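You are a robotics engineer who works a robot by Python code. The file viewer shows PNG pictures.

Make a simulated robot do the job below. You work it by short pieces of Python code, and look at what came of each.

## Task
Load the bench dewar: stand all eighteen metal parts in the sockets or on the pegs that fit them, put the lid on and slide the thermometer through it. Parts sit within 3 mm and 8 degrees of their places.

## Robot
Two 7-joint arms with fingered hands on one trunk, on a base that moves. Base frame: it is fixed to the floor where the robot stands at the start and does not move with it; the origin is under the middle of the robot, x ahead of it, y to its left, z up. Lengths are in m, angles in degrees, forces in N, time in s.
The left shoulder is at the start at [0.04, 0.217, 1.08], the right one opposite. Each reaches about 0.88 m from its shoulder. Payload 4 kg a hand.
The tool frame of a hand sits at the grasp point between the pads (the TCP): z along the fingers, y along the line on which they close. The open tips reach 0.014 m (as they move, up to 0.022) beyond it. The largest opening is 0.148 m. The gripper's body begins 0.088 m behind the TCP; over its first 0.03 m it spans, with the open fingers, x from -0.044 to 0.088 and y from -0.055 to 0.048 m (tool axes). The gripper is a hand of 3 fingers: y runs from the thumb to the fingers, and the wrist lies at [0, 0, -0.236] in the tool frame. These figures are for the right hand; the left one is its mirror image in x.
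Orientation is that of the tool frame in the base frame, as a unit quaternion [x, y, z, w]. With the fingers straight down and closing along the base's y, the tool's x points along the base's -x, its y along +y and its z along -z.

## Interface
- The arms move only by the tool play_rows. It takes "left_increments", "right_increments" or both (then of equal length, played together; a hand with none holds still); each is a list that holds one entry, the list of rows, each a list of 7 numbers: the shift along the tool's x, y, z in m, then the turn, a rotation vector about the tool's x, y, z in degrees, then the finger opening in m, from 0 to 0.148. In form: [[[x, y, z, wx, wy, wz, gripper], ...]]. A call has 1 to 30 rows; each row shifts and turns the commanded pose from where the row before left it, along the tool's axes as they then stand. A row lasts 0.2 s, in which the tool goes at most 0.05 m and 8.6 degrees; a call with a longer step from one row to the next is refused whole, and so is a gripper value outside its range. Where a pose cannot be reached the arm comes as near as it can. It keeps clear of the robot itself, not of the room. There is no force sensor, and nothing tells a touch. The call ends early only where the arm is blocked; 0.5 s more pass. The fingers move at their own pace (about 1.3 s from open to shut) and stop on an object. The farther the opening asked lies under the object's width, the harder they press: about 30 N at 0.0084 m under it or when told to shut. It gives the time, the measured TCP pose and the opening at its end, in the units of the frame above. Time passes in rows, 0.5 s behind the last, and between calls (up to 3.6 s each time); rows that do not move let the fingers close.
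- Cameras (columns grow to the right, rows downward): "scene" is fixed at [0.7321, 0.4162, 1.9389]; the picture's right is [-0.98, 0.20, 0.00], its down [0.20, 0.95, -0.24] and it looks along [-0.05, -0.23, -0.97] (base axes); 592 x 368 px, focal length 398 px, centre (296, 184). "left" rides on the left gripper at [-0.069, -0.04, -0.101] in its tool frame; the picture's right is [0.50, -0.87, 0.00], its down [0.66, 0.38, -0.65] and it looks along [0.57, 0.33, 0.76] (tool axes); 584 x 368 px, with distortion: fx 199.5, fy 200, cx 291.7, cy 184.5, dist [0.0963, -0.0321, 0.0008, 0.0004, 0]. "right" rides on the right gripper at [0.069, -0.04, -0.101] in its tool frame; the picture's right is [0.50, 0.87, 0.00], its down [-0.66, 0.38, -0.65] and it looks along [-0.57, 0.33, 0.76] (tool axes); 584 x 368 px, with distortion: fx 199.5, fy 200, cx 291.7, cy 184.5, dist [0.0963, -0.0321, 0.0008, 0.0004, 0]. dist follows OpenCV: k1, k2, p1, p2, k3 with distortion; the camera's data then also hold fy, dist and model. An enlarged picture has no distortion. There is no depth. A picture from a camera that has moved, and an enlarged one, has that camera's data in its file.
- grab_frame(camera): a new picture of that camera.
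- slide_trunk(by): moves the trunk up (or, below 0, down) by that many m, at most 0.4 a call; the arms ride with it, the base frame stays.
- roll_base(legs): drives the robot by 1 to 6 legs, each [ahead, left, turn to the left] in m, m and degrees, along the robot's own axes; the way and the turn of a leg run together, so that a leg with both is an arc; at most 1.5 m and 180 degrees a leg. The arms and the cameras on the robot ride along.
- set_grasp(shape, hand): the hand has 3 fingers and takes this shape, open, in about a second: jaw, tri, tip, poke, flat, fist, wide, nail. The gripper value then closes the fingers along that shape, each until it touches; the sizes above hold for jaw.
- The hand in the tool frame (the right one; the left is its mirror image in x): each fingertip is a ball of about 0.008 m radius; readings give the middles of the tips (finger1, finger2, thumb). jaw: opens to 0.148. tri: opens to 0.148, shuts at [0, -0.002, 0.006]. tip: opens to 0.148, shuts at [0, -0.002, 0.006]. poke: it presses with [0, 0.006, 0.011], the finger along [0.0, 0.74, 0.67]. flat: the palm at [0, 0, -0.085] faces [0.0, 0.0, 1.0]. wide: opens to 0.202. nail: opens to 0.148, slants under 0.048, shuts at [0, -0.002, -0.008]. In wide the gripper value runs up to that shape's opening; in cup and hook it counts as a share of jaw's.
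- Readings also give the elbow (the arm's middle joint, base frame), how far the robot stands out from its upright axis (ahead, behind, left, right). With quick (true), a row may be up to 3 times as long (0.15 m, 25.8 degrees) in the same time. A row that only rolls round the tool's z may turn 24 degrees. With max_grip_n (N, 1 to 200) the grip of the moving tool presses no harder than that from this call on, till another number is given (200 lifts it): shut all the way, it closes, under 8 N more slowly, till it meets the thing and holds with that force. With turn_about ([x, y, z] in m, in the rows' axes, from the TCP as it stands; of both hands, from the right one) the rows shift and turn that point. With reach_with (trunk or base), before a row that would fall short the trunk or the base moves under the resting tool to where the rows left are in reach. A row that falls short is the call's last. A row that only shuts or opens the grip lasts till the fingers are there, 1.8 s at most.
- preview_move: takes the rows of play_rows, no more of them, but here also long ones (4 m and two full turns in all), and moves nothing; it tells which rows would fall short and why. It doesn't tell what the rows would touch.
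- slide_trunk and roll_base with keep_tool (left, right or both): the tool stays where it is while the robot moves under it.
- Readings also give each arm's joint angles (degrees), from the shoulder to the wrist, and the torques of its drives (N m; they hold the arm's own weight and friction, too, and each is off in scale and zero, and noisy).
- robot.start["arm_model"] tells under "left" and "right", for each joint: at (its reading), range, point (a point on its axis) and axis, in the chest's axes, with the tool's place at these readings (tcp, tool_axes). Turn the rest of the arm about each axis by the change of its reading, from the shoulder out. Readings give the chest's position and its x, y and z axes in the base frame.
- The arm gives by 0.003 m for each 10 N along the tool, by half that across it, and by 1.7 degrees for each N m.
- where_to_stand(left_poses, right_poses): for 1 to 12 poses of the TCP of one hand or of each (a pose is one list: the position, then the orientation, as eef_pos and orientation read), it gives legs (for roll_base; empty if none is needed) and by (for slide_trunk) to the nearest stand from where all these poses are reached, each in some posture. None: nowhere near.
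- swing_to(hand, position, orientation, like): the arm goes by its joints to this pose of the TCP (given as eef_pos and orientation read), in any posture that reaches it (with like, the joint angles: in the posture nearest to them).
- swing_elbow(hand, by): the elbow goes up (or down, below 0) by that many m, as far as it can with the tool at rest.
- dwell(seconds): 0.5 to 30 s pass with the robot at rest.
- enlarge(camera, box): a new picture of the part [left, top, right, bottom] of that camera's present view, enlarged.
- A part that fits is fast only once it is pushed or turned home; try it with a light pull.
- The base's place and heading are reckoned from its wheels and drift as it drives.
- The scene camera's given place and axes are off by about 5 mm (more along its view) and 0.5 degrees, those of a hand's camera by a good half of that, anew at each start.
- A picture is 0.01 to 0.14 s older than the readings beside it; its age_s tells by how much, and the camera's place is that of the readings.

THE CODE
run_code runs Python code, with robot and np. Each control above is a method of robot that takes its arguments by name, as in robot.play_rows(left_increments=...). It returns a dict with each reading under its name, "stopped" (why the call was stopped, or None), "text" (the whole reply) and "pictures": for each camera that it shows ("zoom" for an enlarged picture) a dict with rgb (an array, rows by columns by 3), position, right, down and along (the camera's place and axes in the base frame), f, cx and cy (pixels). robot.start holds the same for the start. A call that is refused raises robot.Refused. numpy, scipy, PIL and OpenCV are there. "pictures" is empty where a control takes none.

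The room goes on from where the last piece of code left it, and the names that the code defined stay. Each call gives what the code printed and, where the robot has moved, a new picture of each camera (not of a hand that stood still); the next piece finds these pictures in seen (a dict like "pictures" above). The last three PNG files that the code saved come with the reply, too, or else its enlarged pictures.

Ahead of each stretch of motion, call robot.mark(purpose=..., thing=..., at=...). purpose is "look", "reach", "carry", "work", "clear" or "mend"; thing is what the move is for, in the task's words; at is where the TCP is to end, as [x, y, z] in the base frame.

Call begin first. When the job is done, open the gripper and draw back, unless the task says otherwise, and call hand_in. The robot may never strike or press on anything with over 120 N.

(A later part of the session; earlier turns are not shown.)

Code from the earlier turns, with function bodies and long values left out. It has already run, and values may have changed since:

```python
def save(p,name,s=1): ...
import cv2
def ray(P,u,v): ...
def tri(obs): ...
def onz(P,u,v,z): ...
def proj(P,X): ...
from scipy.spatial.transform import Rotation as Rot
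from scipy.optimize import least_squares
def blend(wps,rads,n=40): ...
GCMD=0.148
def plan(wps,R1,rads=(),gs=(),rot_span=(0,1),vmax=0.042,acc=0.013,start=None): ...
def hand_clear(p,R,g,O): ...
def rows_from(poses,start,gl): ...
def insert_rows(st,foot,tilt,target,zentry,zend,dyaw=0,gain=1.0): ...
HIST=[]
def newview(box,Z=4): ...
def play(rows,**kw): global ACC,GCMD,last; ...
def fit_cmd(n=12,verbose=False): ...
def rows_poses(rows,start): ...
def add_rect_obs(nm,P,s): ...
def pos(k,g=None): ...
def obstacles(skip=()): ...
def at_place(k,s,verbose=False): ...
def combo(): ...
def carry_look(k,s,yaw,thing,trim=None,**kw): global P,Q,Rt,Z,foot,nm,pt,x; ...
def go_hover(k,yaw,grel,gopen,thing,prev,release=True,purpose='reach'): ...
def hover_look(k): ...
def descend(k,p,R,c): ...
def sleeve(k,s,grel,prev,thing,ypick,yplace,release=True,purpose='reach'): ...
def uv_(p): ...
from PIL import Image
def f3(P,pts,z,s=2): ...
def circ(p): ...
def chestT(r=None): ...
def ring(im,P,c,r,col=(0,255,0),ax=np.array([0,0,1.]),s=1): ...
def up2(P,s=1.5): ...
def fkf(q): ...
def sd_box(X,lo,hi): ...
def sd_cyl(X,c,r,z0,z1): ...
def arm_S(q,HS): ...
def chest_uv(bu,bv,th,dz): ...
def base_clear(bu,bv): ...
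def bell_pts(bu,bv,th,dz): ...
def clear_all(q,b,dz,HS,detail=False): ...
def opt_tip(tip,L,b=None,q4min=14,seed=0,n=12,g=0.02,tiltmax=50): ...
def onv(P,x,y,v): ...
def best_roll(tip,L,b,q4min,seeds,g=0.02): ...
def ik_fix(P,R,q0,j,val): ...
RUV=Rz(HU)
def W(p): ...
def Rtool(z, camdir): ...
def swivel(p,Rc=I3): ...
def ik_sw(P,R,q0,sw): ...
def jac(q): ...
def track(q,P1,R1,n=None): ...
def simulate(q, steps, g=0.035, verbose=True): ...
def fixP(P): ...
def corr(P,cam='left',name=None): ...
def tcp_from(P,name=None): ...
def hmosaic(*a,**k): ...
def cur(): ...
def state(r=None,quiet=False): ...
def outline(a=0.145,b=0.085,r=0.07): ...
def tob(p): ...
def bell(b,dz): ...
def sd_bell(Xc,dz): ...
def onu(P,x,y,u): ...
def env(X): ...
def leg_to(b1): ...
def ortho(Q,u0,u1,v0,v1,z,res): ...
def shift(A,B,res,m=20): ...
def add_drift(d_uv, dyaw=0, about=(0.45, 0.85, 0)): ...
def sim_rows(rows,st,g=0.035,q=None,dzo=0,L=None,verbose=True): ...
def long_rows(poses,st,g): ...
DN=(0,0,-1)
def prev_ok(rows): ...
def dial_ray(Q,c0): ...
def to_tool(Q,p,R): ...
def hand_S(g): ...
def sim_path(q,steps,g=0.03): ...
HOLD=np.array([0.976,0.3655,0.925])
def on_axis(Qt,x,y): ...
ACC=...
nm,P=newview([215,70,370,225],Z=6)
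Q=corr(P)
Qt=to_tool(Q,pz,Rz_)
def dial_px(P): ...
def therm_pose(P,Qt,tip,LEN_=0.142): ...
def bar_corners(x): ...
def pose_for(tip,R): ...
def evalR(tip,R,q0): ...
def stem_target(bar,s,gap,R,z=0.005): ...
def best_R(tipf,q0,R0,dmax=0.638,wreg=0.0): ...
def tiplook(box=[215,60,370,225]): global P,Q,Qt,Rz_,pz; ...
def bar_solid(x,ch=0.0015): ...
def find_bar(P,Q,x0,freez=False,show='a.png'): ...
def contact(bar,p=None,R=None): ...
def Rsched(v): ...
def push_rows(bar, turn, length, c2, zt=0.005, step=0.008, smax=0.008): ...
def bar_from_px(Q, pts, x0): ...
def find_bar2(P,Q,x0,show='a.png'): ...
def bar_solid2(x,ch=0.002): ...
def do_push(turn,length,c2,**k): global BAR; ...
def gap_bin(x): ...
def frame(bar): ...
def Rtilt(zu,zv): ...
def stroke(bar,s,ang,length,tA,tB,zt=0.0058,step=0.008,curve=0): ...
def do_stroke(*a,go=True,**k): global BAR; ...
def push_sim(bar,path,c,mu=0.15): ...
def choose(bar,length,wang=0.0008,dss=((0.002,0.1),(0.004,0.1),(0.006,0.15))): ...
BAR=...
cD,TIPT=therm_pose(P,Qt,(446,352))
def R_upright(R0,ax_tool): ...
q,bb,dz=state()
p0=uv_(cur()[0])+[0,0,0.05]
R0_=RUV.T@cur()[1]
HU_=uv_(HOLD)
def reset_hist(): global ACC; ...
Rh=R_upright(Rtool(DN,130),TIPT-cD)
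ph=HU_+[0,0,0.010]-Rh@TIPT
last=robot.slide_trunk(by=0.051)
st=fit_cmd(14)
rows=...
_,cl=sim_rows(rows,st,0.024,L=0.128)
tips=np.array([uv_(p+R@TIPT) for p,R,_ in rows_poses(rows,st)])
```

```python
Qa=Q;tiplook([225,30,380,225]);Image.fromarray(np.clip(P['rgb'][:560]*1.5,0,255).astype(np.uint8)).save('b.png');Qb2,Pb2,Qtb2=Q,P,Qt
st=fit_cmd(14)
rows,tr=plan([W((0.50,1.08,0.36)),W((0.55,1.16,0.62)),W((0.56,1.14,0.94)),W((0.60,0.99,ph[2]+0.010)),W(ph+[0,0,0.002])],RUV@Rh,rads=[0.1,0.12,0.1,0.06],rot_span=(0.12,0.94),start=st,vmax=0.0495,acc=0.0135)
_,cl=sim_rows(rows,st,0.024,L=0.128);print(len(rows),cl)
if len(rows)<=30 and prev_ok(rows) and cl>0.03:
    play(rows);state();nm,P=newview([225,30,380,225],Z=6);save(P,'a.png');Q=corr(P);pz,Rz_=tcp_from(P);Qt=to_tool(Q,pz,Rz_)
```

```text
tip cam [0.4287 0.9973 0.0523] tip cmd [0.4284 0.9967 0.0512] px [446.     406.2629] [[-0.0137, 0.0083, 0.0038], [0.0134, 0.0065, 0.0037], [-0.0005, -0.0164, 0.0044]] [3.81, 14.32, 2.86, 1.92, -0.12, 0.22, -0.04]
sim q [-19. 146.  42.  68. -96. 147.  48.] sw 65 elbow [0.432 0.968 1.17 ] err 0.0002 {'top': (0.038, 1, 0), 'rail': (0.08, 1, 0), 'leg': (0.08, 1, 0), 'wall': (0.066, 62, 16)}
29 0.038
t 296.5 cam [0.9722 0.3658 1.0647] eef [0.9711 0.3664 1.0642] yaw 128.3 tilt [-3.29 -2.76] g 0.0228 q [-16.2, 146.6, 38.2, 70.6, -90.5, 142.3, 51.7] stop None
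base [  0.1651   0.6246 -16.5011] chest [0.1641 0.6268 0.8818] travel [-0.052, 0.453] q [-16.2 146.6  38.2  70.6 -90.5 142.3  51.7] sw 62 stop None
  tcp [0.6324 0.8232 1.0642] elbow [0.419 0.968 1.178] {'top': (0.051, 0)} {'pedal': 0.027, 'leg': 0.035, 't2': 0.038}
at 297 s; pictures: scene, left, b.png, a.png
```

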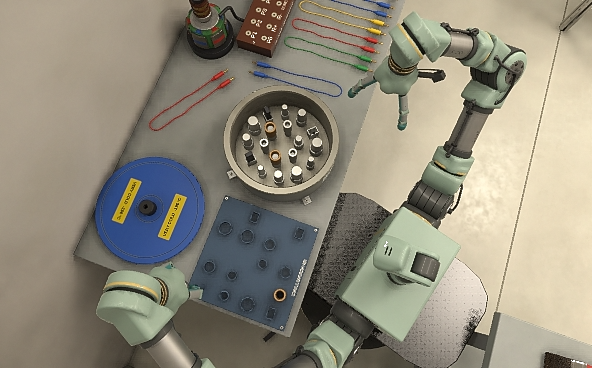

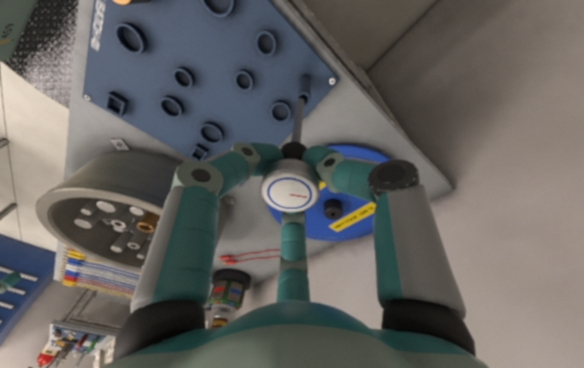

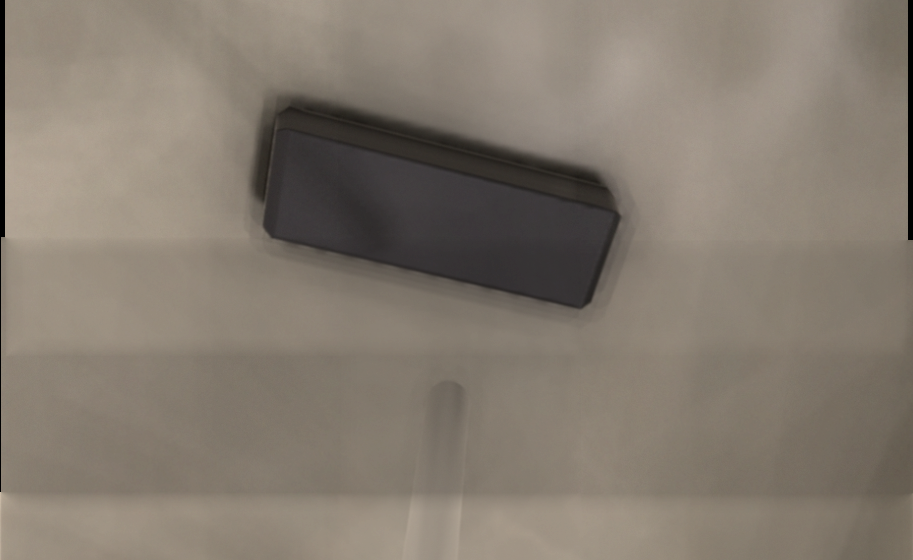

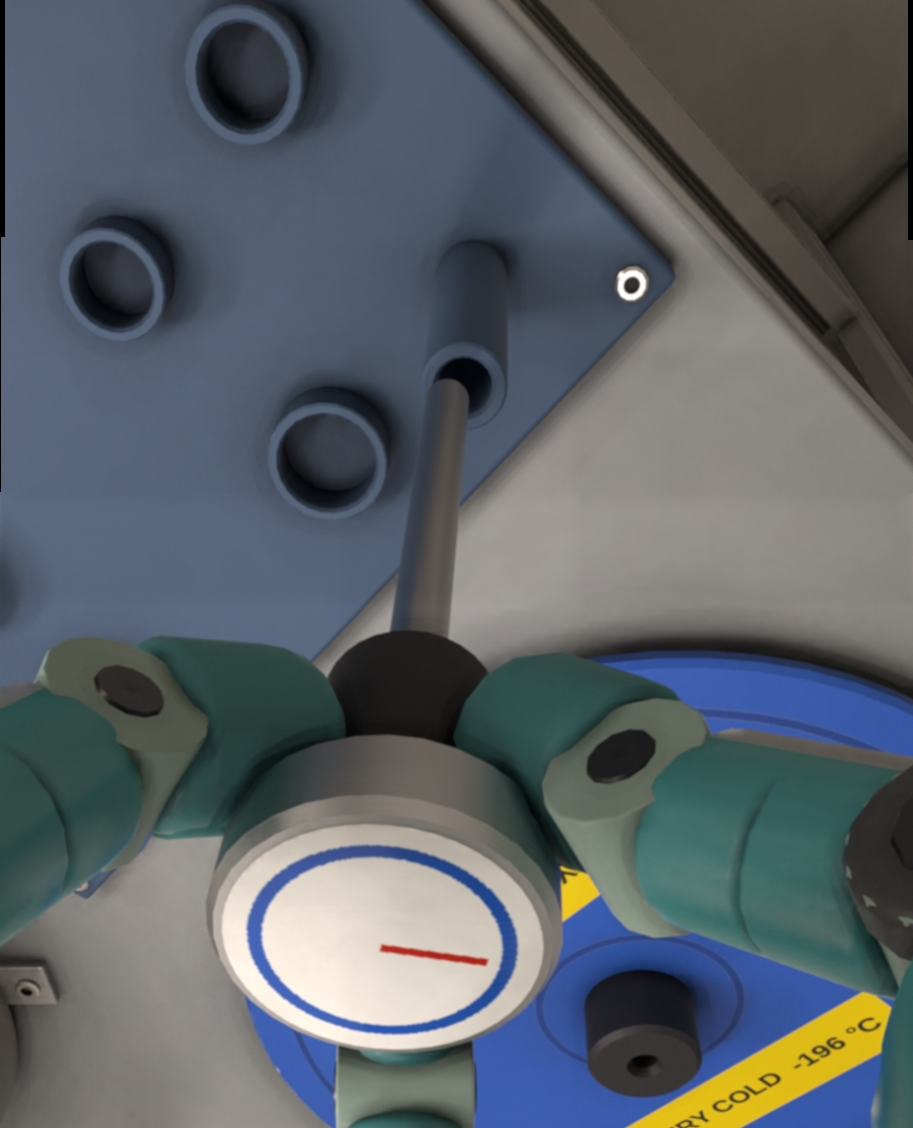

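```python
cD,TIPT=therm_pose(P,Qt,(448,399));tipw=pz+Rz_@TIPT;mouth=onz(Q,465,386,0.925);hb3=onz(Q,473,278,0.8555)
print('tip',tipw,'mouth',mouth,'base',hb3,'HOLD',HOLD,'axis',Rz_@(TIPT-cD)/0.142)
r0=robot.grab_frame(camera='right')['pictures']['right'];QR=corr(robot.enlarge(camera='right',box=[470,240,568,302])['pictures']['zoom'],'right');print(proj(QR,tipw),proj(QR,mouth))
RZ=hmosaic('right',[480,245,578,345],Z=6);RZc=corr(RZ,'right');im=RZ['rgb'].copy()
for pp in (tipw,mouth,pz+Rz_@cD):
    x,y=proj(RZc,pp)[0];cv2.circle(im,(int(x),int(y)),2,(255,0,0),-1);print(x,y)
Image.fromarray(im).resize((im.shape[1]*2,im.shape[0]*2),Image.LANCZOS).save('a.png');print(uv_(RZc['position']))
im=np.array(Image.fromarray(P['rgb'][320:460,400:540]).resize((980,980),Image.LANCZOS));Image.fromarray(im).save('b.png')
```

```text
ring r 0.01459 sd 0.00132 axis off fingers [-27.3 -23.   19.8]
tip [0.9687 0.4141 1.0599] mouth [0.9755 0.3664 0.925 ] base [0.9758 0.3662 0.8555] HOLD [0.976  0.3655 0.925 ] axis [ 0.1251 -0.5076 -0.819 ]
[[826.5846 758.9799]] [[258.345  309.6827]]
729.7283117028792 686.5364037027766
194.53054345846067 263.36487667878316
1826.1359637382686 1362.0365631231793
[0.2663 0.2194 1.1314]
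at 297 s; pictures: a.png, b.png
```

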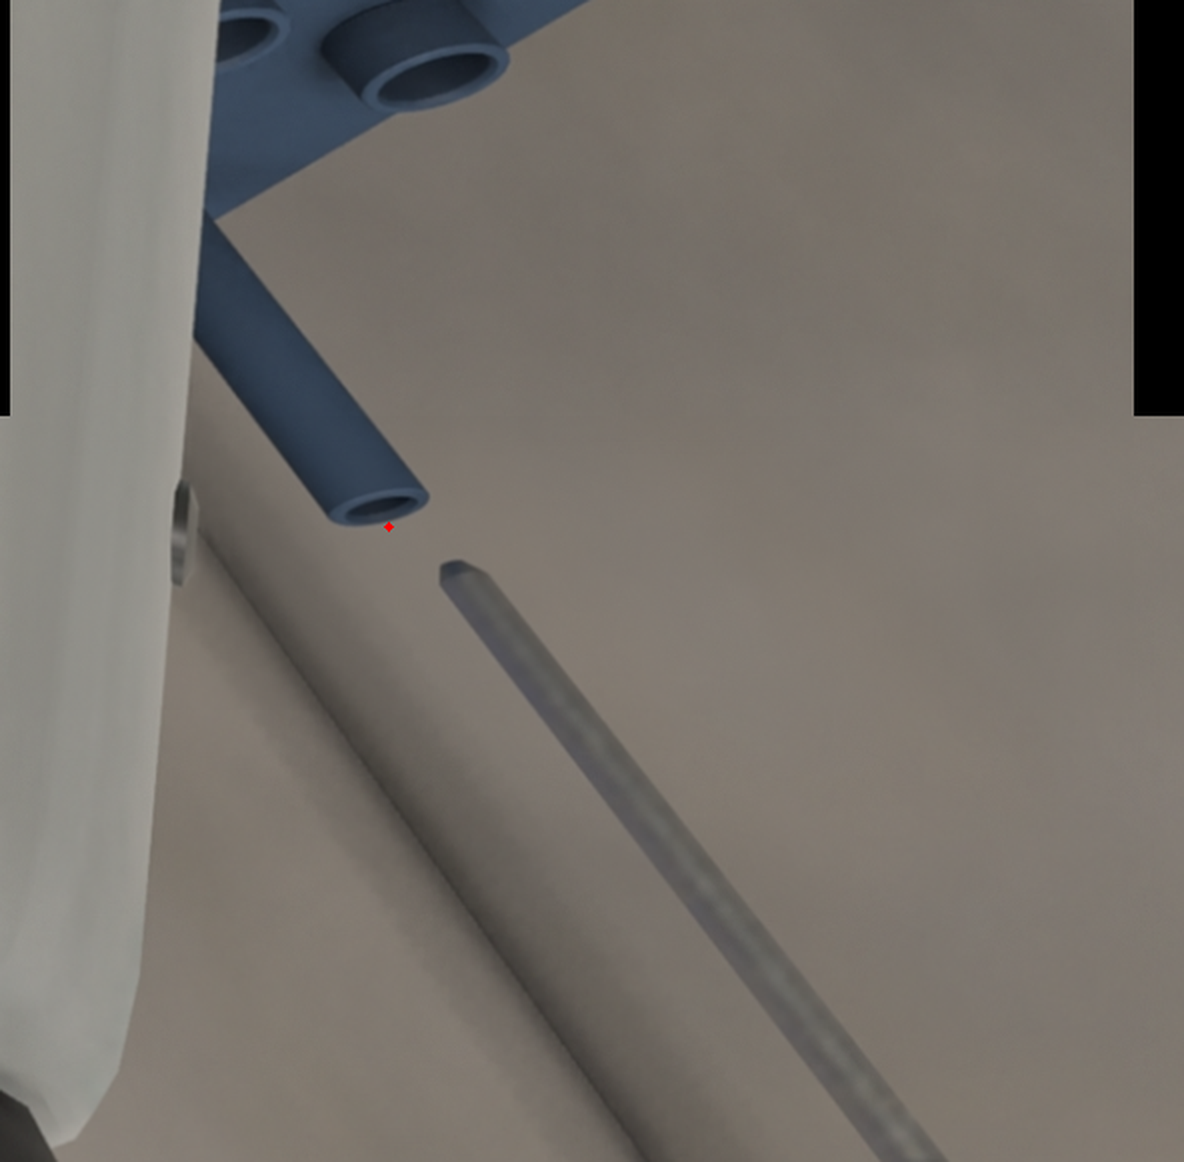

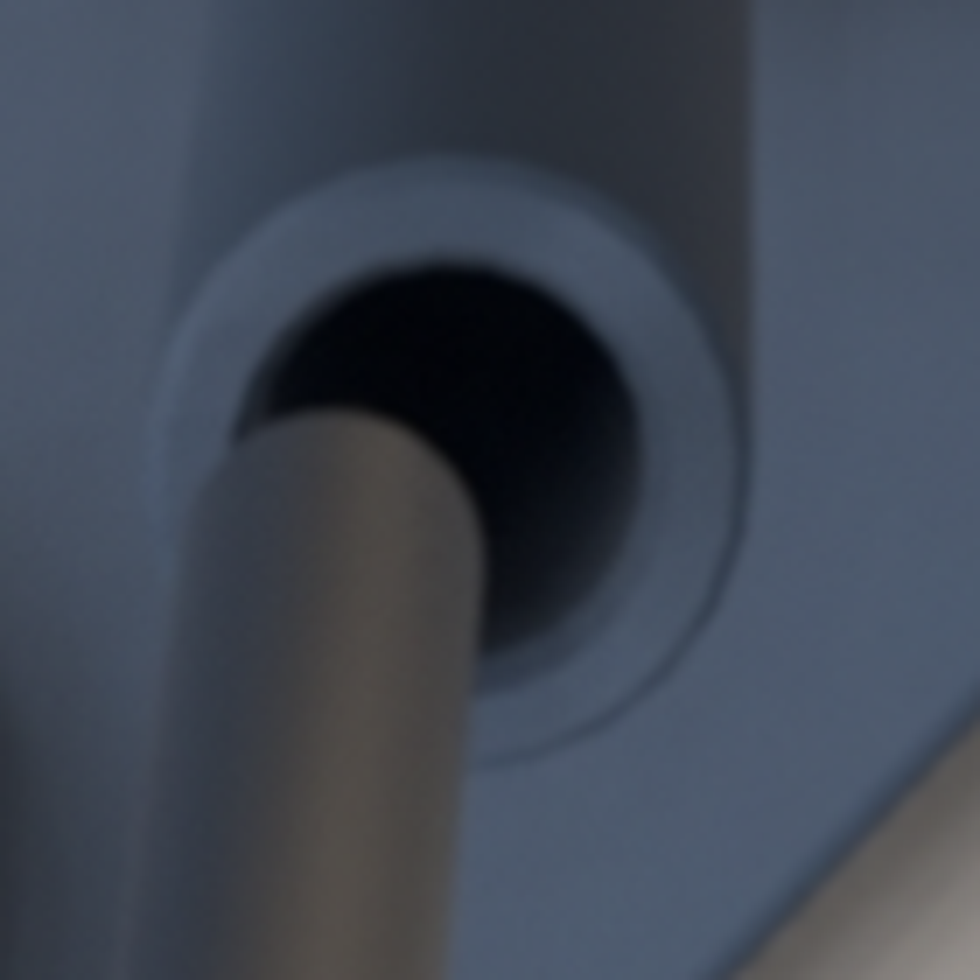

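```python
RZ2=dict(RZc);m_=proj(RZc,mouth)[0];RZ2['cx']=RZc['cx']+(380/2-0.25-m_[0]);RZ2['cy']=RZc['cy']+(507/2-0.25-m_[1])
sh,e=tri([(Q,447.9,399.5),(RZ2,466/2,582/2)]);print('shoulder',sh,e,'rel mouth',np.round((sh-mouth)*1000,1))
def dial_px(P,near=None):
    r=P['rgb'].astype(int);m=((r[...,2]-r[...,0])>25)&((r[...,2]-r[...,1])>20)
    n,lab,stt,ce=cv2.connectedComponentsWithStats(m.astype(np.uint8));c=proj(Qt,[0,0,-0.014])[0]
    k=1+np.argmin([np.linalg.norm(ce[i]-c)+(1e4 if stt[i,4]<1500 else 0) for i in range(1,n)]);return np.argwhere(lab==k)[:,::-1].astype(float)
cD,TIPT=therm_pose(P,Qt,(447.9,399.5),0.140);tipw=pz+Rz_@TIPT;print('model',tipw,np.round((tipw-mouth)*1000,1),'axis',Rz_@(TIPT-cD)/0.14)
o,d=ray(RZ2,912/2,1160/2);a=pz+Rz_@cD;ax=(sh-a)/np.linalg.norm(sh-a);print('axis by tri',ax,np.linalg.norm(sh-a),'upper stem miss',np.cross(d,ax)@(sh-o)/np.linalg.norm(np.cross(d,ax)))
print(Rz_.T@(sh-pz))
```

```text
shoulder [0.9723 0.3692 0.941 ] [np.float64(5.948353873262465e-05), np.float64(5.9483538732696426e-05)] rel mouth [-3.3  2.8 16. ]
ring r 0.01286 sd 0.00045 axis off fingers [-0.8  0.5  0. ]
model [0.9723 0.3685 0.9389] [-3.3  2.1 13.9] axis [ 0.0109  0.0133 -1.0001]
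axis by tri [ 0.0108  0.0186 -0.9998] 0.13800894712591955 upper stem miss -0.0008779827843930794
[-0.0029 -0.0114  0.1233]
at 297 s; pictures: none, as the robot has not moved
```

```python
foot=np.r_[(sh[:2]+tipw[:2])/2,sh[2]-0.0025];topz=(pz+Rz_@cD)[2];zend=foot[2]-(topz-0.9995);print(foot,topz,zend)
rows,pe=insert_rows((pz,Rz_),foot,np.array([0.011,0.016]),mouth,0.925,zend)
if prev_ok(rows):
    play(rows[:5]);RZ=hmosaic('right',[480,245,578,345],Z=6);save(RZ,'b.png',1.5)
    P=hmosaic('left',[255,60,353,150],Z=6);save(P,'a.png',1.5);print(last['left_fingertips'])
REST=rows[5:]
```

```text
[0.9723 0.3688 0.9385] 1.0789308236439312 0.8590230885713046
t 298.2 cam [0.9784 0.3654 1.0408] eef [0.9764 0.3657 1.0381] yaw 128.2 tilt [-4.   -3.74] g 0.0228 q [-17.4, 142.3, 40.9, 76.1, -88.7, 136.5, 59.0] stop None
[[-0.0137, 0.0083, 0.0038], [0.0118, 0.0065, 0.0039], [-0.0005, -0.0164, 0.0044]]
at 298 s; pictures: scene, left, b.png, a.png
```

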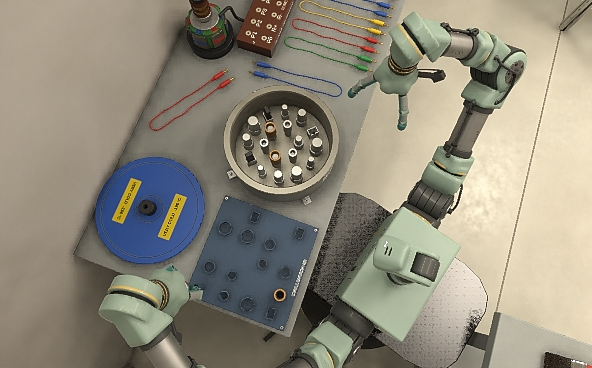

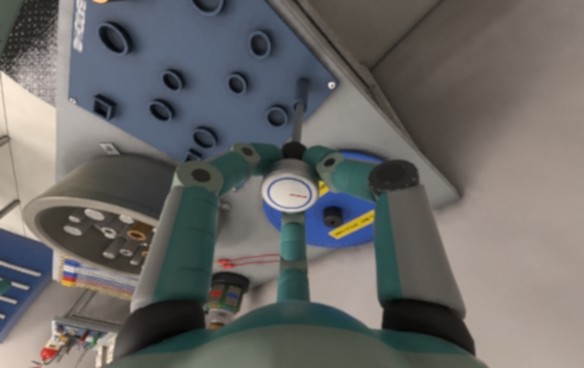

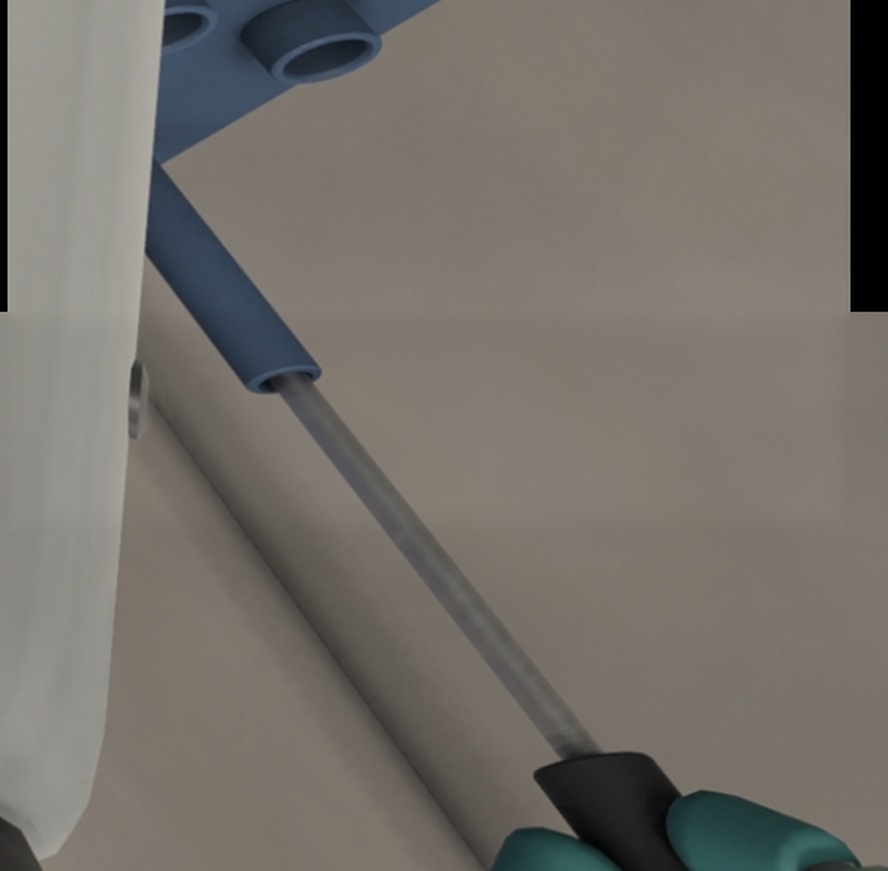

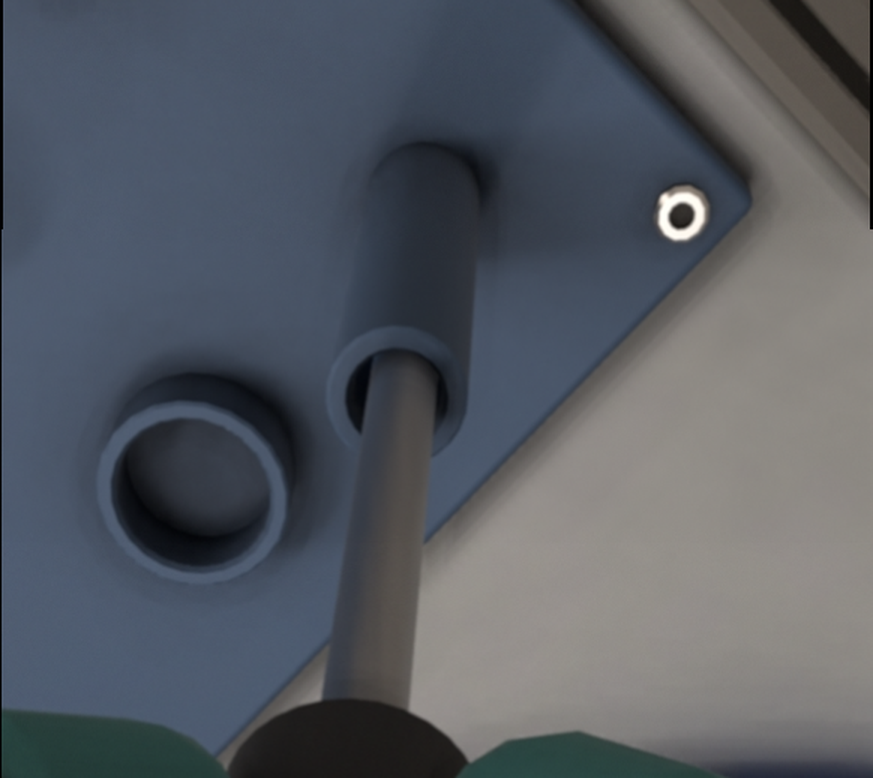

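```python
play(REST)
robot.mark(purpose='mend',thing='let go of the thermometer',at=[float(a) for a in last['left_eef_pos']])
play([[0,0,0,0,0,0,0.054]])
P=hmosaic('left',[215,60,370,235],Z=5);Q=corr(P);pz,Rz_=tcp_from(P);save(P,'a.png')
c,r,cs,n=dial_ray(Q,np.array([0.9755,0.3662,0.998]));print(c,r,n,cs,'in tool',np.round(Rz_.T@(c-pz)*1000,1))
for a,b_ in [((277,186),(288,129)),((654,272),(613,210)),((268,303),(273,238)),((619,376),(582,308))]:
    p_,e=tri([(Qa,*a),(Qb2,*b_)]);print(np.round(uv_(p_),4),np.round(e[0],4))
```

```text
t 299.8 cam [0.9784 0.3654 0.9868] eef [0.9759 0.3653 0.9859] yaw 128.3 tilt [-3.99 -3.75] g 0.0228 q [-20.3, 135.6, 45.2, 87.3, -87.6, 127.3, 71.7] stop None
t 301.0 cam [0.9784 0.3657 0.9872] eef [0.976  0.3656 0.9862] yaw 128.3 tilt [-3.96 -3.74] g 0.0548 q [-20.2, 135.6, 45.2, 87.2, -87.6, 127.4, 71.7] stop None
[0.9762 0.366  0.998 ] 0.012987065569485609 (16, 10) [0.9762 0.3675 0.9994] in tool [ -1.5   2.5 -10.6]
[0.4672 1.0151 0.0074] 0.0002
[0.4349 0.9583 0.0099] 0.0002
[0.4485 1.025  0.0048] 0.0008
[0.4179 0.9674 0.0107] 0.0005
at 301 s; pictures: scene, left, a.png
```

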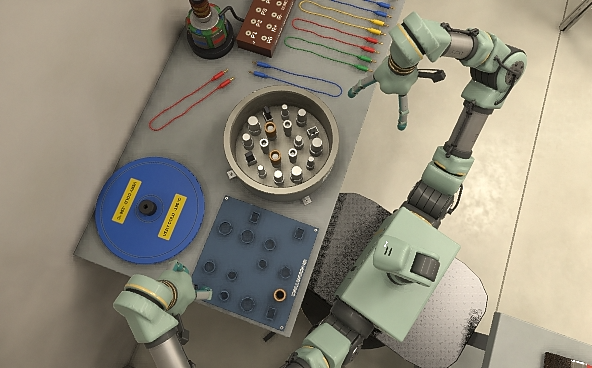

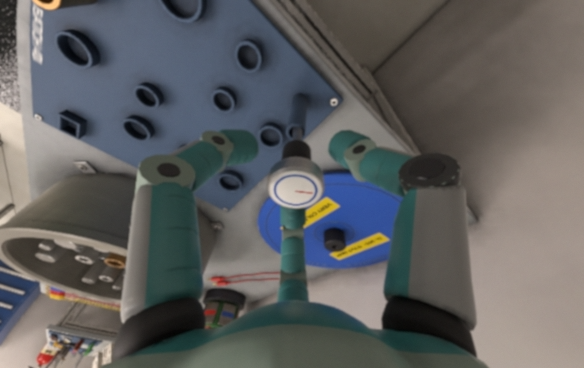

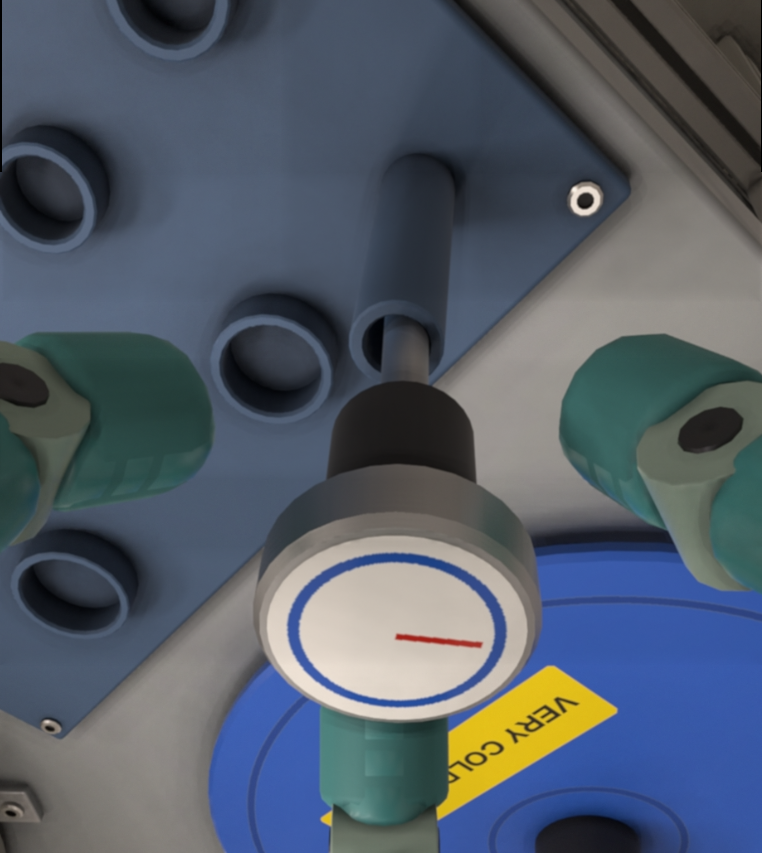

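```python
from scipy.spatial.transform import Slerp
def plan_k(wps,keys,rads=(),gs=(),vmax=0.042,acc=0.013,start=None,wmax=7.8):
    p0,Ra=start;pts,s=blend([p0]+list(wps),rads);L=s[-1]
    fr=[0]+[k[0] for k in keys];Rs=[Ra]+[k[1] for k in keys]
    if fr[-1]<1: fr.append(1);Rs.append(Rs[-1])
    Rr=Slerp(fr,Rot.from_matrix(Rs))(np.clip(s/L,0,1));qq=Rr.as_quat()
    for i in range(1,len(qq)):
        if qq[i]@qq[i-1]<0: qq[i]*=-1
    k=21;pad=np.r_[np.repeat(qq[:1],k,0),qq,np.repeat(qq[-1:],k,0)];sm=np.stack([np.convolve(pad[:,i],np.hanning(2*k+1)/np.hanning(2*k+1).sum(),'valid') for i in range(4)],1)
    w=np.clip(np.minimum(np.arange(400),399-np.arange(400))/k,0,1)[:,None];Rr=Rot.from_quat(sm*w+qq*(1-w));sl=Slerp(s,Rr)
    da=np.degrees((Rr[1:]*Rr[:-1].inv()).magnitude());dl=np.maximum(np.diff(s)/vmax,da/wmax)
    v=np.diff(s)/dl;ds=s[1];v=np.r_[v[0],np.minimum(v[1:],v[:-1]),v[-1]];v[0]=min(v[0],acc*0.3);v[-1]=min(v[-1],acc*0.2)
    for i in range(1,len(v)): v[i]=min(v[i],np.sqrt(v[i-1]**2+2*acc*ds))
    for i in range(len(v)-2,-1,-1): v[i]=min(v[i],np.sqrt(v[i+1]**2+2*acc*0.7*ds))
    T=np.r_[0,np.cumsum(ds/((v[1:]+v[:-1])/2))];N=int(np.ceil(T[-1]));sk=np.clip(np.interp(np.linspace(0,T[-1],N+1),T,s),0,L)
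    poses=[(np.array([np.interp(x,s,pts[:,i]) for i in range(3)]),sl(x).as_matrix()) for x in sk[1:]];gl=[];g=GCMD
    for x in sk[1:]:
        for fq,gv in gs:
            if x/L>=fq: g=gv
        gl.append(g)
    return rows_from(poses,start,gl),np.array([p for p,_ in poses])
def grasp_bar_pose(bar,ax_off=0.005):
    a=np.degrees(bar[2]);R=Rtool(DN,a-30.1);return np.r_[bar[:2],0]-R[:,0]*ax_off+R[:,1]*0.006,R
pg,Rg=grasp_bar_pose(BAR);print(pg,np.round(Rg,3))
st=fit_cmd(14);p0=st[0];q,bb,dz=state()
for mid,zt in [((0.55,1.15),(-0.25,0.15,-1)),((0.55,1.15),(-0.1,0.05,-1)),((0.55,1.15),DN),((0.52,1.10),DN),((0.58,1.12),DN)]:
    rows,tr=plan_k([p0+[0,0,0.06],W((0.60,0.98,1.04)),W((mid[0]+0.01,mid[1]-0.01,0.9)),W((*mid,0.55)),W((pg[0]+0.01,pg[1]+0.02,0.22)),W(pg+[0,0,0.10])],[(0.04,st[1]),(0.5,RUV@Rtool(zt,45)),(0.72,RUV@Rtool(zt,30)),(0.92,RUV@Rg)],rads=[(0.025,0.04),0.08,0.1,0.12,0.06],gs=[(0.3,0.044)],start=st,vmax=0.0495,acc=0.0135)
    print(mid,zt,len(rows));qq,cl=sim_rows(rows,st,0.044)
    c,Rc=chest_uv(*bb,-0.25);qe=track(qq,Rc.T@(pg+[0,0,0.012]-c),Rc.T@Rg)[-1];print('   at bar',np.round(qe[0]),round(qe[1],4),'sw %.0f'%swivel(fkf(qe[0])[2]),clear_all(qe[0],bb,-0.25,hand_S(0.044),True))
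```

```text
[0.4409 0.9978 0.    ] [[-0.502 -0.865  0.   ]
 [-0.865  0.502  0.   ]
 [ 0.     0.    -1.   ]]
base [  0.1651   0.6246 -16.5011] chest [0.1642 0.627  0.8813] travel [-0.052, 0.453] q [-20.2 135.6  45.2  87.2 -87.6 127.4  71.7] sw 72 stop None
  tcp [0.637  0.8251 0.9862] elbow [0.44  1.023 1.131] {'top': (0.051, 0)} {'pedal': 0.027, 'leg': 0.035, 't2': 0.038}
(0.55, 1.15) (-0.25, 0.15, -1) 29
sim q [   6.   44.  -75.   54. -131.   24.    6.] sw 43 elbow [0.364 1.034 0.602] err 0.0000 {'top': (0.03, 1, 28), 'rail': (0.071, 1, 28), 'leg': (0.071, 1, 28), 'bin': (0.072, 11, 28)}
   at bar [  8.  34. -75.  32. -99.  19. -27.] 0.0 sw 45 {'bin': (0.052, 9), 'top': (0.048, 0), 'rail': (0.071, 1), 'leg': (0.063, 8)}
(0.55, 1.15) (-0.1, 0.05, -1) 29
sim q [  18.   44. -103.   54. -133.   14.   33.] sw 22 elbow [0.405 1.023 0.611] err 0.0000 {'top': (0.014, 1, 28), 'wall': (0.076, 2, 14), 'rail': (0.056, 1, 28), 'leg': (0.056, 1, 28), 'bin': (0.075, 4, 27)}
   at bar [  24.   28. -146.   32. -114.  -10.   64.] 0.0011 sw -19 {'bin': (0.076, 4), 'top': (0.037, 1), 'rail': (0.047, 1), 'leg': (0.014, 8)}
(0.55, 1.15) (0, 0, -1) 29
sim q [  22.   43. -114.   54. -142.   10.   51.] sw 13 elbow [0.419 1.014 0.614] err 0.0000 {'top': (0.008, 1, 28), 'wall': (0.071, 2, 16), 'rail': (0.05, 1, 27), 'leg': (0.05, 1, 27), 'bin': (0.075, 4, 28)}
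   at bar [  23.   29. -142.   32. -123.   -9.   68.] 0.0 sw -16 {'bin': (0.075, 4), 'top': (0.037, 1), 'rail': (0.048, 1), 'leg': (0.018, 8)}
(0.52, 1.1) (0, 0, -1) 29
sim q [  23.   42. -117.   54. -146.    9.   58.] sw 11 elbow [0.423 1.012 0.614] err 0.0000 {'top': (0.006, 1, 28), 'wall': (0.07, 2, 15), 'rail': (0.048, 1, 28), 'leg': (0.048, 1, 28), 'bin': (0.075, 4, 28)}
   at bar [  23.   30. -139.   32. -130.   -8.   72.] 0.0 sw -13 {'bin': (0.075, 4), 'top': (0.037, 1), 'rail': (0.048, 1), 'leg': (0.02, 8)}
(0.58, 1.12) (0, 0, -1) 29
sim q [  18.   44. -103.   54. -133.   14.   32.] sw 22 elbow [0.404 1.023 0.611] err 0.0000 {'top': (0.014, 1, 28), 'wall': (0.076, 2, 15), 'rail': (0.056, 1, 28), 'leg': (0.056, 1, 28), 'bin': (0.075, 4, 27)}
   at bar [  24.   28. -146.   32. -114.  -10.   64.] 0.0012 sw -19 {'bin': (0.076, 4), 'top': (0.037, 1), 'rail': (0.047, 1), 'leg': (0.014, 8)}
at 301 s; pictures: none, as the robot has not moved
```

```python
mid=(0.55,1.15);zt=(-0.33,0.17,-1)
rows,tr=plan_k([p0+[0,0,0.062],W((0.60,0.98,1.045)),W((mid[0]+0.01,mid[1]-0.01,0.9)),W((*mid,0.55)),W((pg[0]+0.01,pg[1]+0.02,0.22)),W(pg+[0,0,0.10])],[(0.04,st[1]),(0.5,RUV@Rtool(zt,45)),(0.74,RUV@Rtool(zt,30)),(0.94,RUV@Rg)],rads=[(0.022,0.04),0.08,0.1,0.12,0.06],gs=[(0.3,0.044)],start=st,vmax=0.0495,acc=0.0125)
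print(len(rows));qq,cl=sim_rows(rows,st,0.044)
c,Rc=chest_uv(*bb,-0.25);qe=track(qq,Rc.T@(pg+[0,0,0.012]-c),Rc.T@Rg)[-1];print('   at bar',np.round(qe[0]),round(qe[1],4),'sw %.0f'%swivel(fkf(qe[0])[2]),clear_all(qe[0],bb,-0.25,hand_S(0.044),True))
O=[('th',0.9762,0.3675,0.018,1.0)];ps=rows_poses(rows,st);x=st[0].copy();m=1
for p_,R_,_ in ps[:40]: x=x+(p_-x)*0.2;m=min(m,hand_clear(x,R_,0.054,O)[0],hand_clear(p_,R_,0.054,O)[0])
print('thermometer clearance',m)
if len(rows)<=30 and prev_ok(rows) and cl>0.028 and m>0.003:
    robot.mark(purpose='mend',thing='pick the fallen bar off the floor',at=[float(a) for a in W(pg+[0,0,0.014])])
    play(rows);q,bb,dz=state()
    P=hmosaic('left',[215,40,370,200],Z=6);Q=corr(P);pz,Rz_=tcp_from(P);Qt=to_tool(Q,pz,Rz_);Qh1=Q;BARh=find_bar2(P,Q,BAR)
```

```text
30
sim q [  -1.   42.  -57.   54. -135.   30.   -6.] sw 57 elbow [0.338 1.034 0.593] err 0.0000 {'top': (0.04, 1, 20), 'bin': (0.064, 10, 29)}
   at bar [   4.   32.  -58.   32. -112.   24.  -31.] 0.0 sw 60 {'bin': (0.041, 9), 'top': (0.048, 0), 'rail': (0.078, 1), 'leg': (0.07, 8)}
thermometer clearance 0.007142027787448161
t 307.5 cam [0.902  0.617  0.1011] eef [0.9012 0.6165 0.1002] yaw 27.9 tilt [ 0.11 -0.  ] g 0.0445 q [0.6, 42.8, -61.3, 55.1, -135.8, 29.1, -1.8] stop None
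base [  0.1651   0.6246 -16.5011] chest [0.1638 0.628  0.8811] travel [-0.052, 0.453] q [   0.6   42.8  -61.3   55.1 -135.8   29.1   -1.8] sw 54 stop None
  tcp [0.4412 0.999  0.1002] elbow [0.342 1.036 0.598] {'bin': (0.067, 10), 'top': (0.039, 1), 'rail': (0.08, 1), 'leg': (0.08, 1)} {'pedal': 0.027, 'leg': 0.035, 't2': 0.038}
bar [0.4471 0.997 ] ang 59.4 dz -0.0000 med 0.09 129
bar2 [0.4461 0.9958] ang 59.4 med 0.37 265
at 307 s; pictures: scene, left, a.png
```

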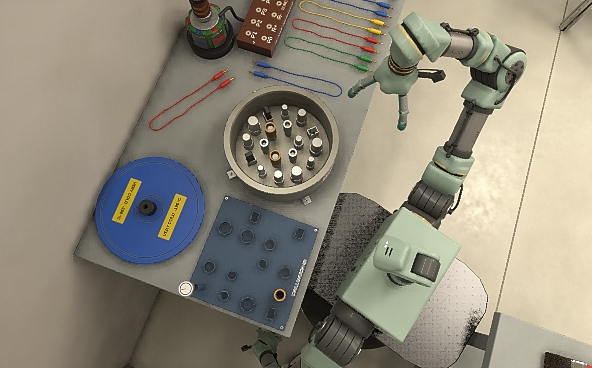

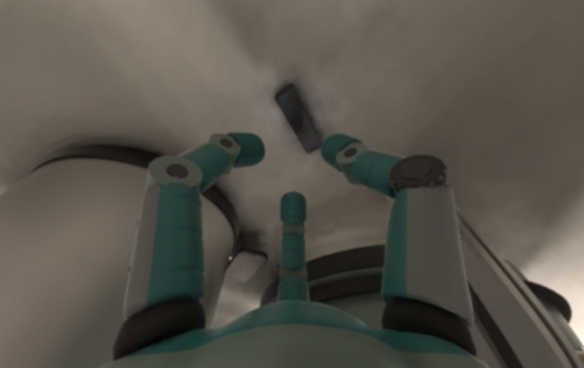

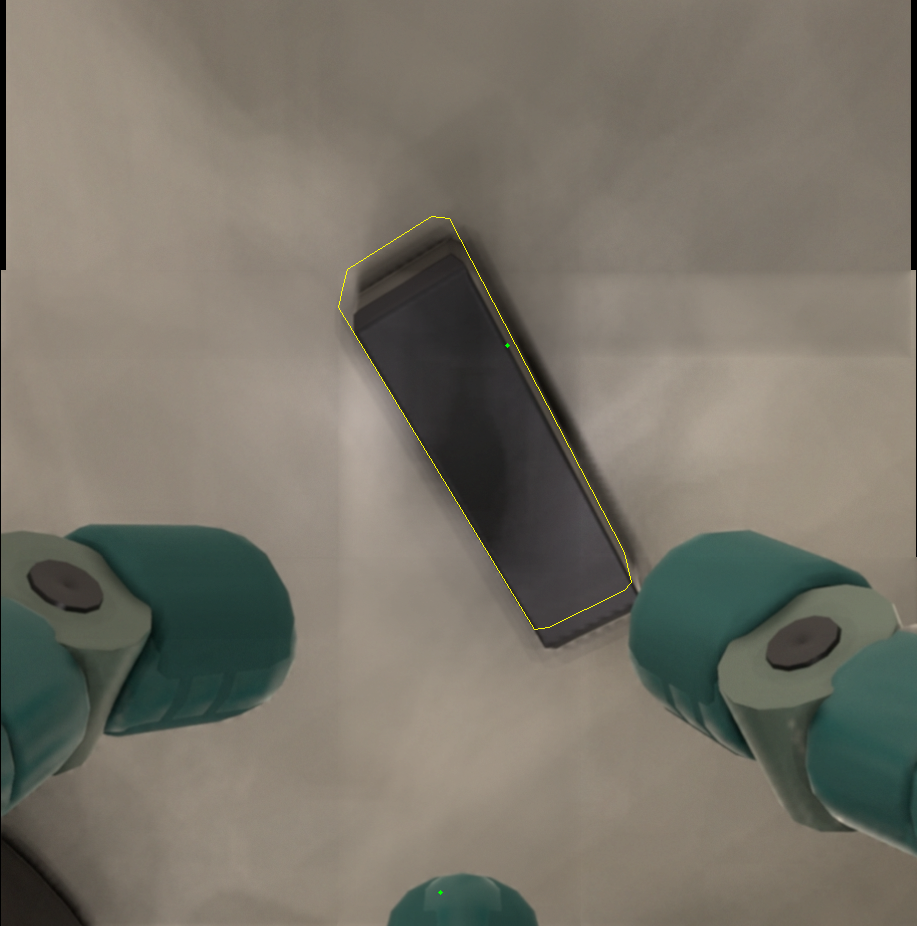

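```python
Ph1=P
Image.fromarray(np.clip(P['rgb'][200:680,300:680]*1.7,0,255).astype(np.uint8)).resize((760,960),Image.LANCZOS).save('b.png')
last=robot.slide_trunk(by=-0.051);state();reset_hist()
P=hmosaic('left',[215,60,370,220],Z=6);Q=corr(P);pz,Rz_=tcp_from(P);Qt=to_tool(Q,pz,Rz_);Qh2=Q
Image.fromarray(np.clip(P['rgb']*1.7,0,255).astype(np.uint8)).save('a.png')
```

```text
base [  0.1651   0.6246 -16.5011] chest [0.1634 0.628  0.8331] travel [-0.001, 0.504] q [   0.8   42.7  -61.6   54.5 -135.4   28.8   -1.9] sw 54 stop None
  tcp [0.44   1.     0.0511] elbow [0.345 1.035 0.546] {'bin': (0.046, 10), 'top': (0.049, 0), 'leg': (0.08, 1)} {'pedal': 0.027, 'leg': 0.035, 't2': 0.038}
at 309 s; pictures: scene, right, left, b.png, a.png
```

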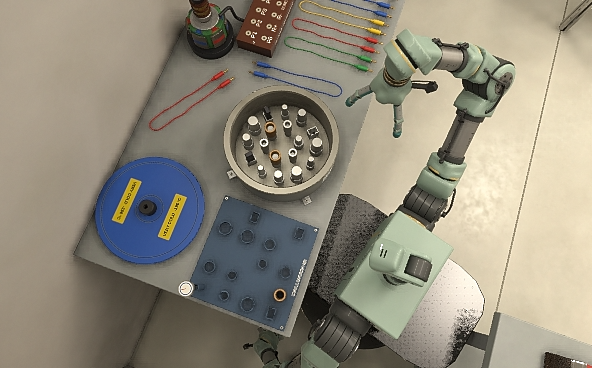

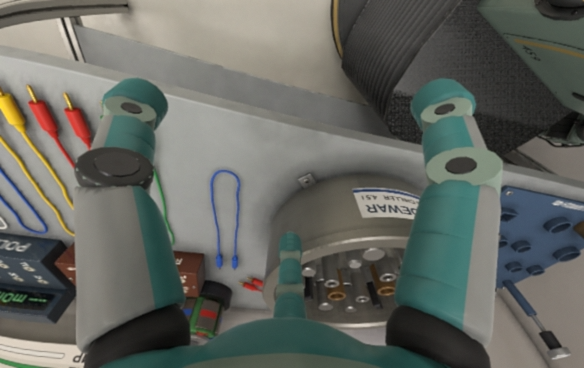

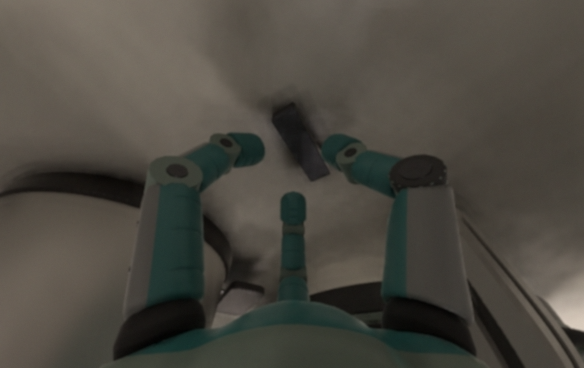

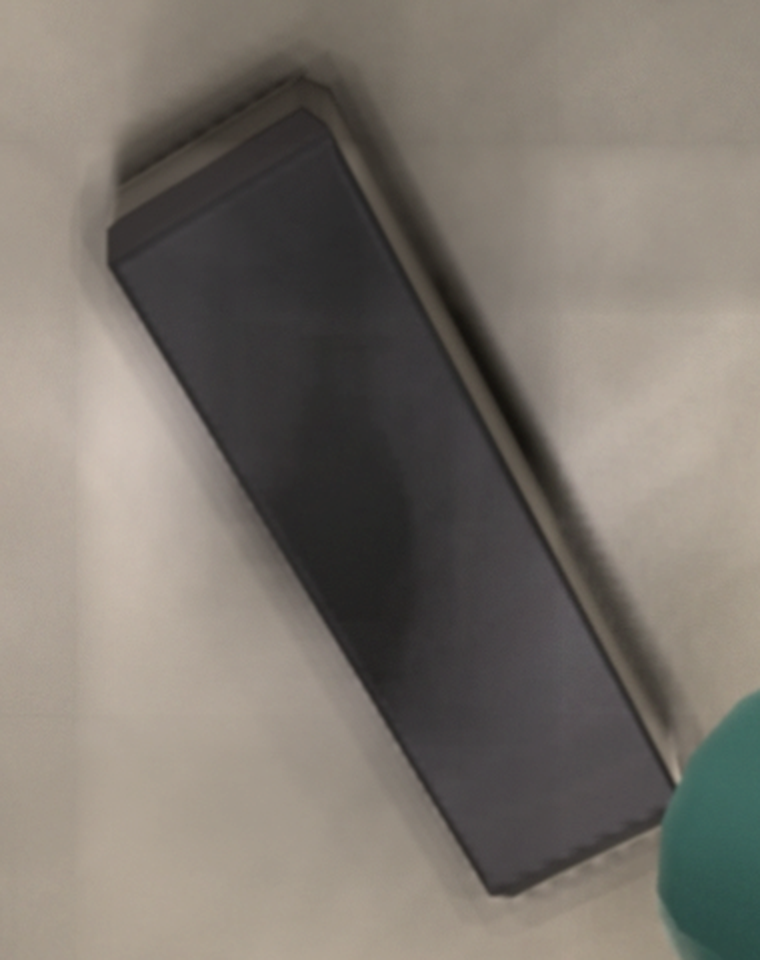

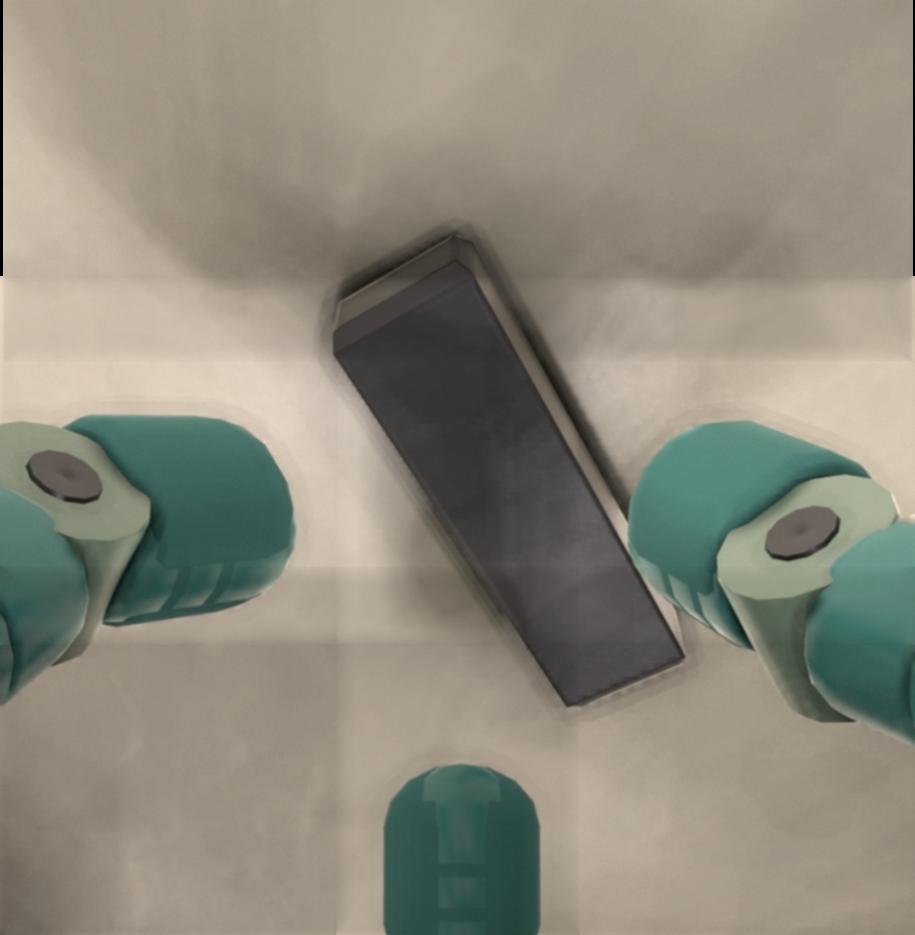

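```python
OBS=[(Qh2,[(334,355),(472,278),(568,705),(684,656)]),(Qh1,[(354,332.5),(466.5,270),(543.5,646.5),(640,597)]),(Qa,[(267,302),(276,184),(619,376),(655,272)]),(Qb2,[(272,237),(288,128),(582,308),(614,210)])]
SG=[(1,1),(1,-1),(-1,1),(-1,-1)]
def fitv(obs,fixsize=None):
    def f(x):
        e1=np.array([np.cos(x[2]),np.sin(x[2]),0]);e2=np.array([-e1[1],e1[0],0]);hl,hw=x[4:6] if fixsize is None else fixsize;r=[]
        for k,(QQ,pp) in enumerate(obs):
            X=np.array([W(np.r_[x[:2],x[3]]+e1*i*hl+e2*j*hw) for i,j in SG]);r.append((proj(QQ,X+x[6+3*k:9+3*k])-pp).ravel()/1.5);r.append(x[6+3*k:9+3*k]/0.0009)
        r.append((x[4:6]-[0.033,0.0099])/0.002);return np.concatenate(r)
    s=least_squares(f,np.r_[BAR[:3],0.0118,0.033,0.0099,np.zeros(3*len(obs))],x_scale=0.001);C=np.linalg.inv(s.jac.T@s.jac)
    print(np.round(s.x[:2],4),'%.1f'%np.degrees(s.x[2]),'ztop %.4f +- %.4f'%(s.x[3],np.sqrt(C[3,3])),np.round(s.x[4:6],4),'view0 shift',np.round(s.x[6:9]*1000,1),'rms',np.sqrt((s.fun**2).mean()).round(2));return s.x
xa=fitv(OBS);xb=fitv(OBS,(0.033,0.0099));xc=fitv(OBS[:1],(0.033,0.0099))
st=fit_cmd(14);print(uv_(pz),uv_(st[0]),last['left_fingertips'])
```

```text
[0.442  0.9909] 59.5 ztop 0.0079 +- 0.0020 [0.033  0.0099] view0 shift [-0.4  0.   0.3] rms 0.99
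[0.4421 0.9909] 59.5 ztop 0.0082 +- 0.0006 [0.033  0.0099] view0 shift [-0.4  0.1  0.3] rms 0.99
[0.4418 0.9908] 59.5 ztop 0.0085 +- 0.0010 [0.033  0.0099] view0 shift [0. 0. 0.] rms 0.29
[0.4405 1.0005 0.052 ] [0.4403 1.0002 0.0516] [[-0.0264, 0.0142, 0.0058], [0.0254, 0.0148, 0.0057], [-0.0001, -0.0299, 0.006]]
at 309 s; pictures: none, as the robot has not moved
```

```python
BAR=np.r_[xb[:2]+0.0008*np.array([0.866,0.5]),xb[2],0];pg,Rg=grasp_bar_pose(BAR,0.004);T=W(pg+[0,0,0.011]);p=(pz+st[0])/2;d=T-p;print(uv_(T),d)
rv=Rot.from_matrix(RUV@Rg@st[1].T).as_rotvec()
poses=[(p+np.r_[d[:2]*a,d[2]*b],Rot.from_rotvec(rv*a).as_matrix()@st[1]) for a,b in [(0.5,0.1),(0.9,0.32),(1,0.58),(1,0.78),(1,0.9),(1,0.97),(1,1)]]
rows=rows_from(poses,(p,st[1]),[GCMD]*7);sim_rows(rows,(p,st[1]),0.044)
if prev_ok(rows):
    play(rows);state();print(last['left_fingertips'],last['left_joint torques'])
    P=hmosaic('left',[215,90,370,250],Z=6);Q=corr(P);pz,Rz_=tcp_from(P);Qt=to_tool(Q,pz,Rz_)
    im=np.clip(P['rgb']*1.7,0,255).astype(np.uint8);e1,n=frame(xb);e1=np.r_[e1,0];e2=-np.r_[n,0]
    for i,j in SG: x,y=proj(Q,W(np.r_[xb[:2],xb[3]]+e1*i*0.033+e2*j*0.0099))[0];cv2.circle(im,(int(x),int(y)),2,(255,0,0),-1);print(round(x),round(y))
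    Image.fromarray(im).save('a.png')
```

```text
[0.4397 0.9979 0.011 ] [-0.0018 -0.0017 -0.0408]
sim q [   5.   30.  -60.   28. -105.   23.  -37.] sw 59 elbow [0.35  0.967 0.509] err 0.0000 {'bin': (0.043, 9, 2), 'top': (0.049, 0, 0), 'leg': (0.061, 2, 6), 'rail': (0.077, 1, 3)}
t 310.7 cam [0.9009 0.6162 0.0129] eef [0.9016 0.6149 0.0126] yaw 27.8 tilt [-0.31 -0.07] g 0.0468 q [5.0, 32.2, -61.2, 31.2, -107.4, 23.1, -32.9] stop None
base [  0.1651   0.6245 -16.5011] chest [0.1622 0.6258 0.8331] travel [-0.001, 0.504] q [   5.    32.2  -61.2   31.2 -107.4   23.1  -32.9] sw 57 stop None
  tcp [0.4423 0.9978 0.0126] elbow [0.352 0.977 0.51 ] {'bin': (0.044, 9), 'top': (0.05, 0), 'rail': (0.078, 1), 'leg': (0.068, 8)} {'pedal': 0.028, 'leg': 0.035, 't2': 0.038}
[[-0.0227, 0.0138, 0.0037], [0.0269, 0.0151, 0.0048], [-0.0005, -0.0278, 0.0052]] [2.49, 9.8, 0.53, -2.32, -0.56, -0.59, -0.15]
285 339
455 249
575 717
715 665
at 311 s; pictures: scene, left, a.png
```

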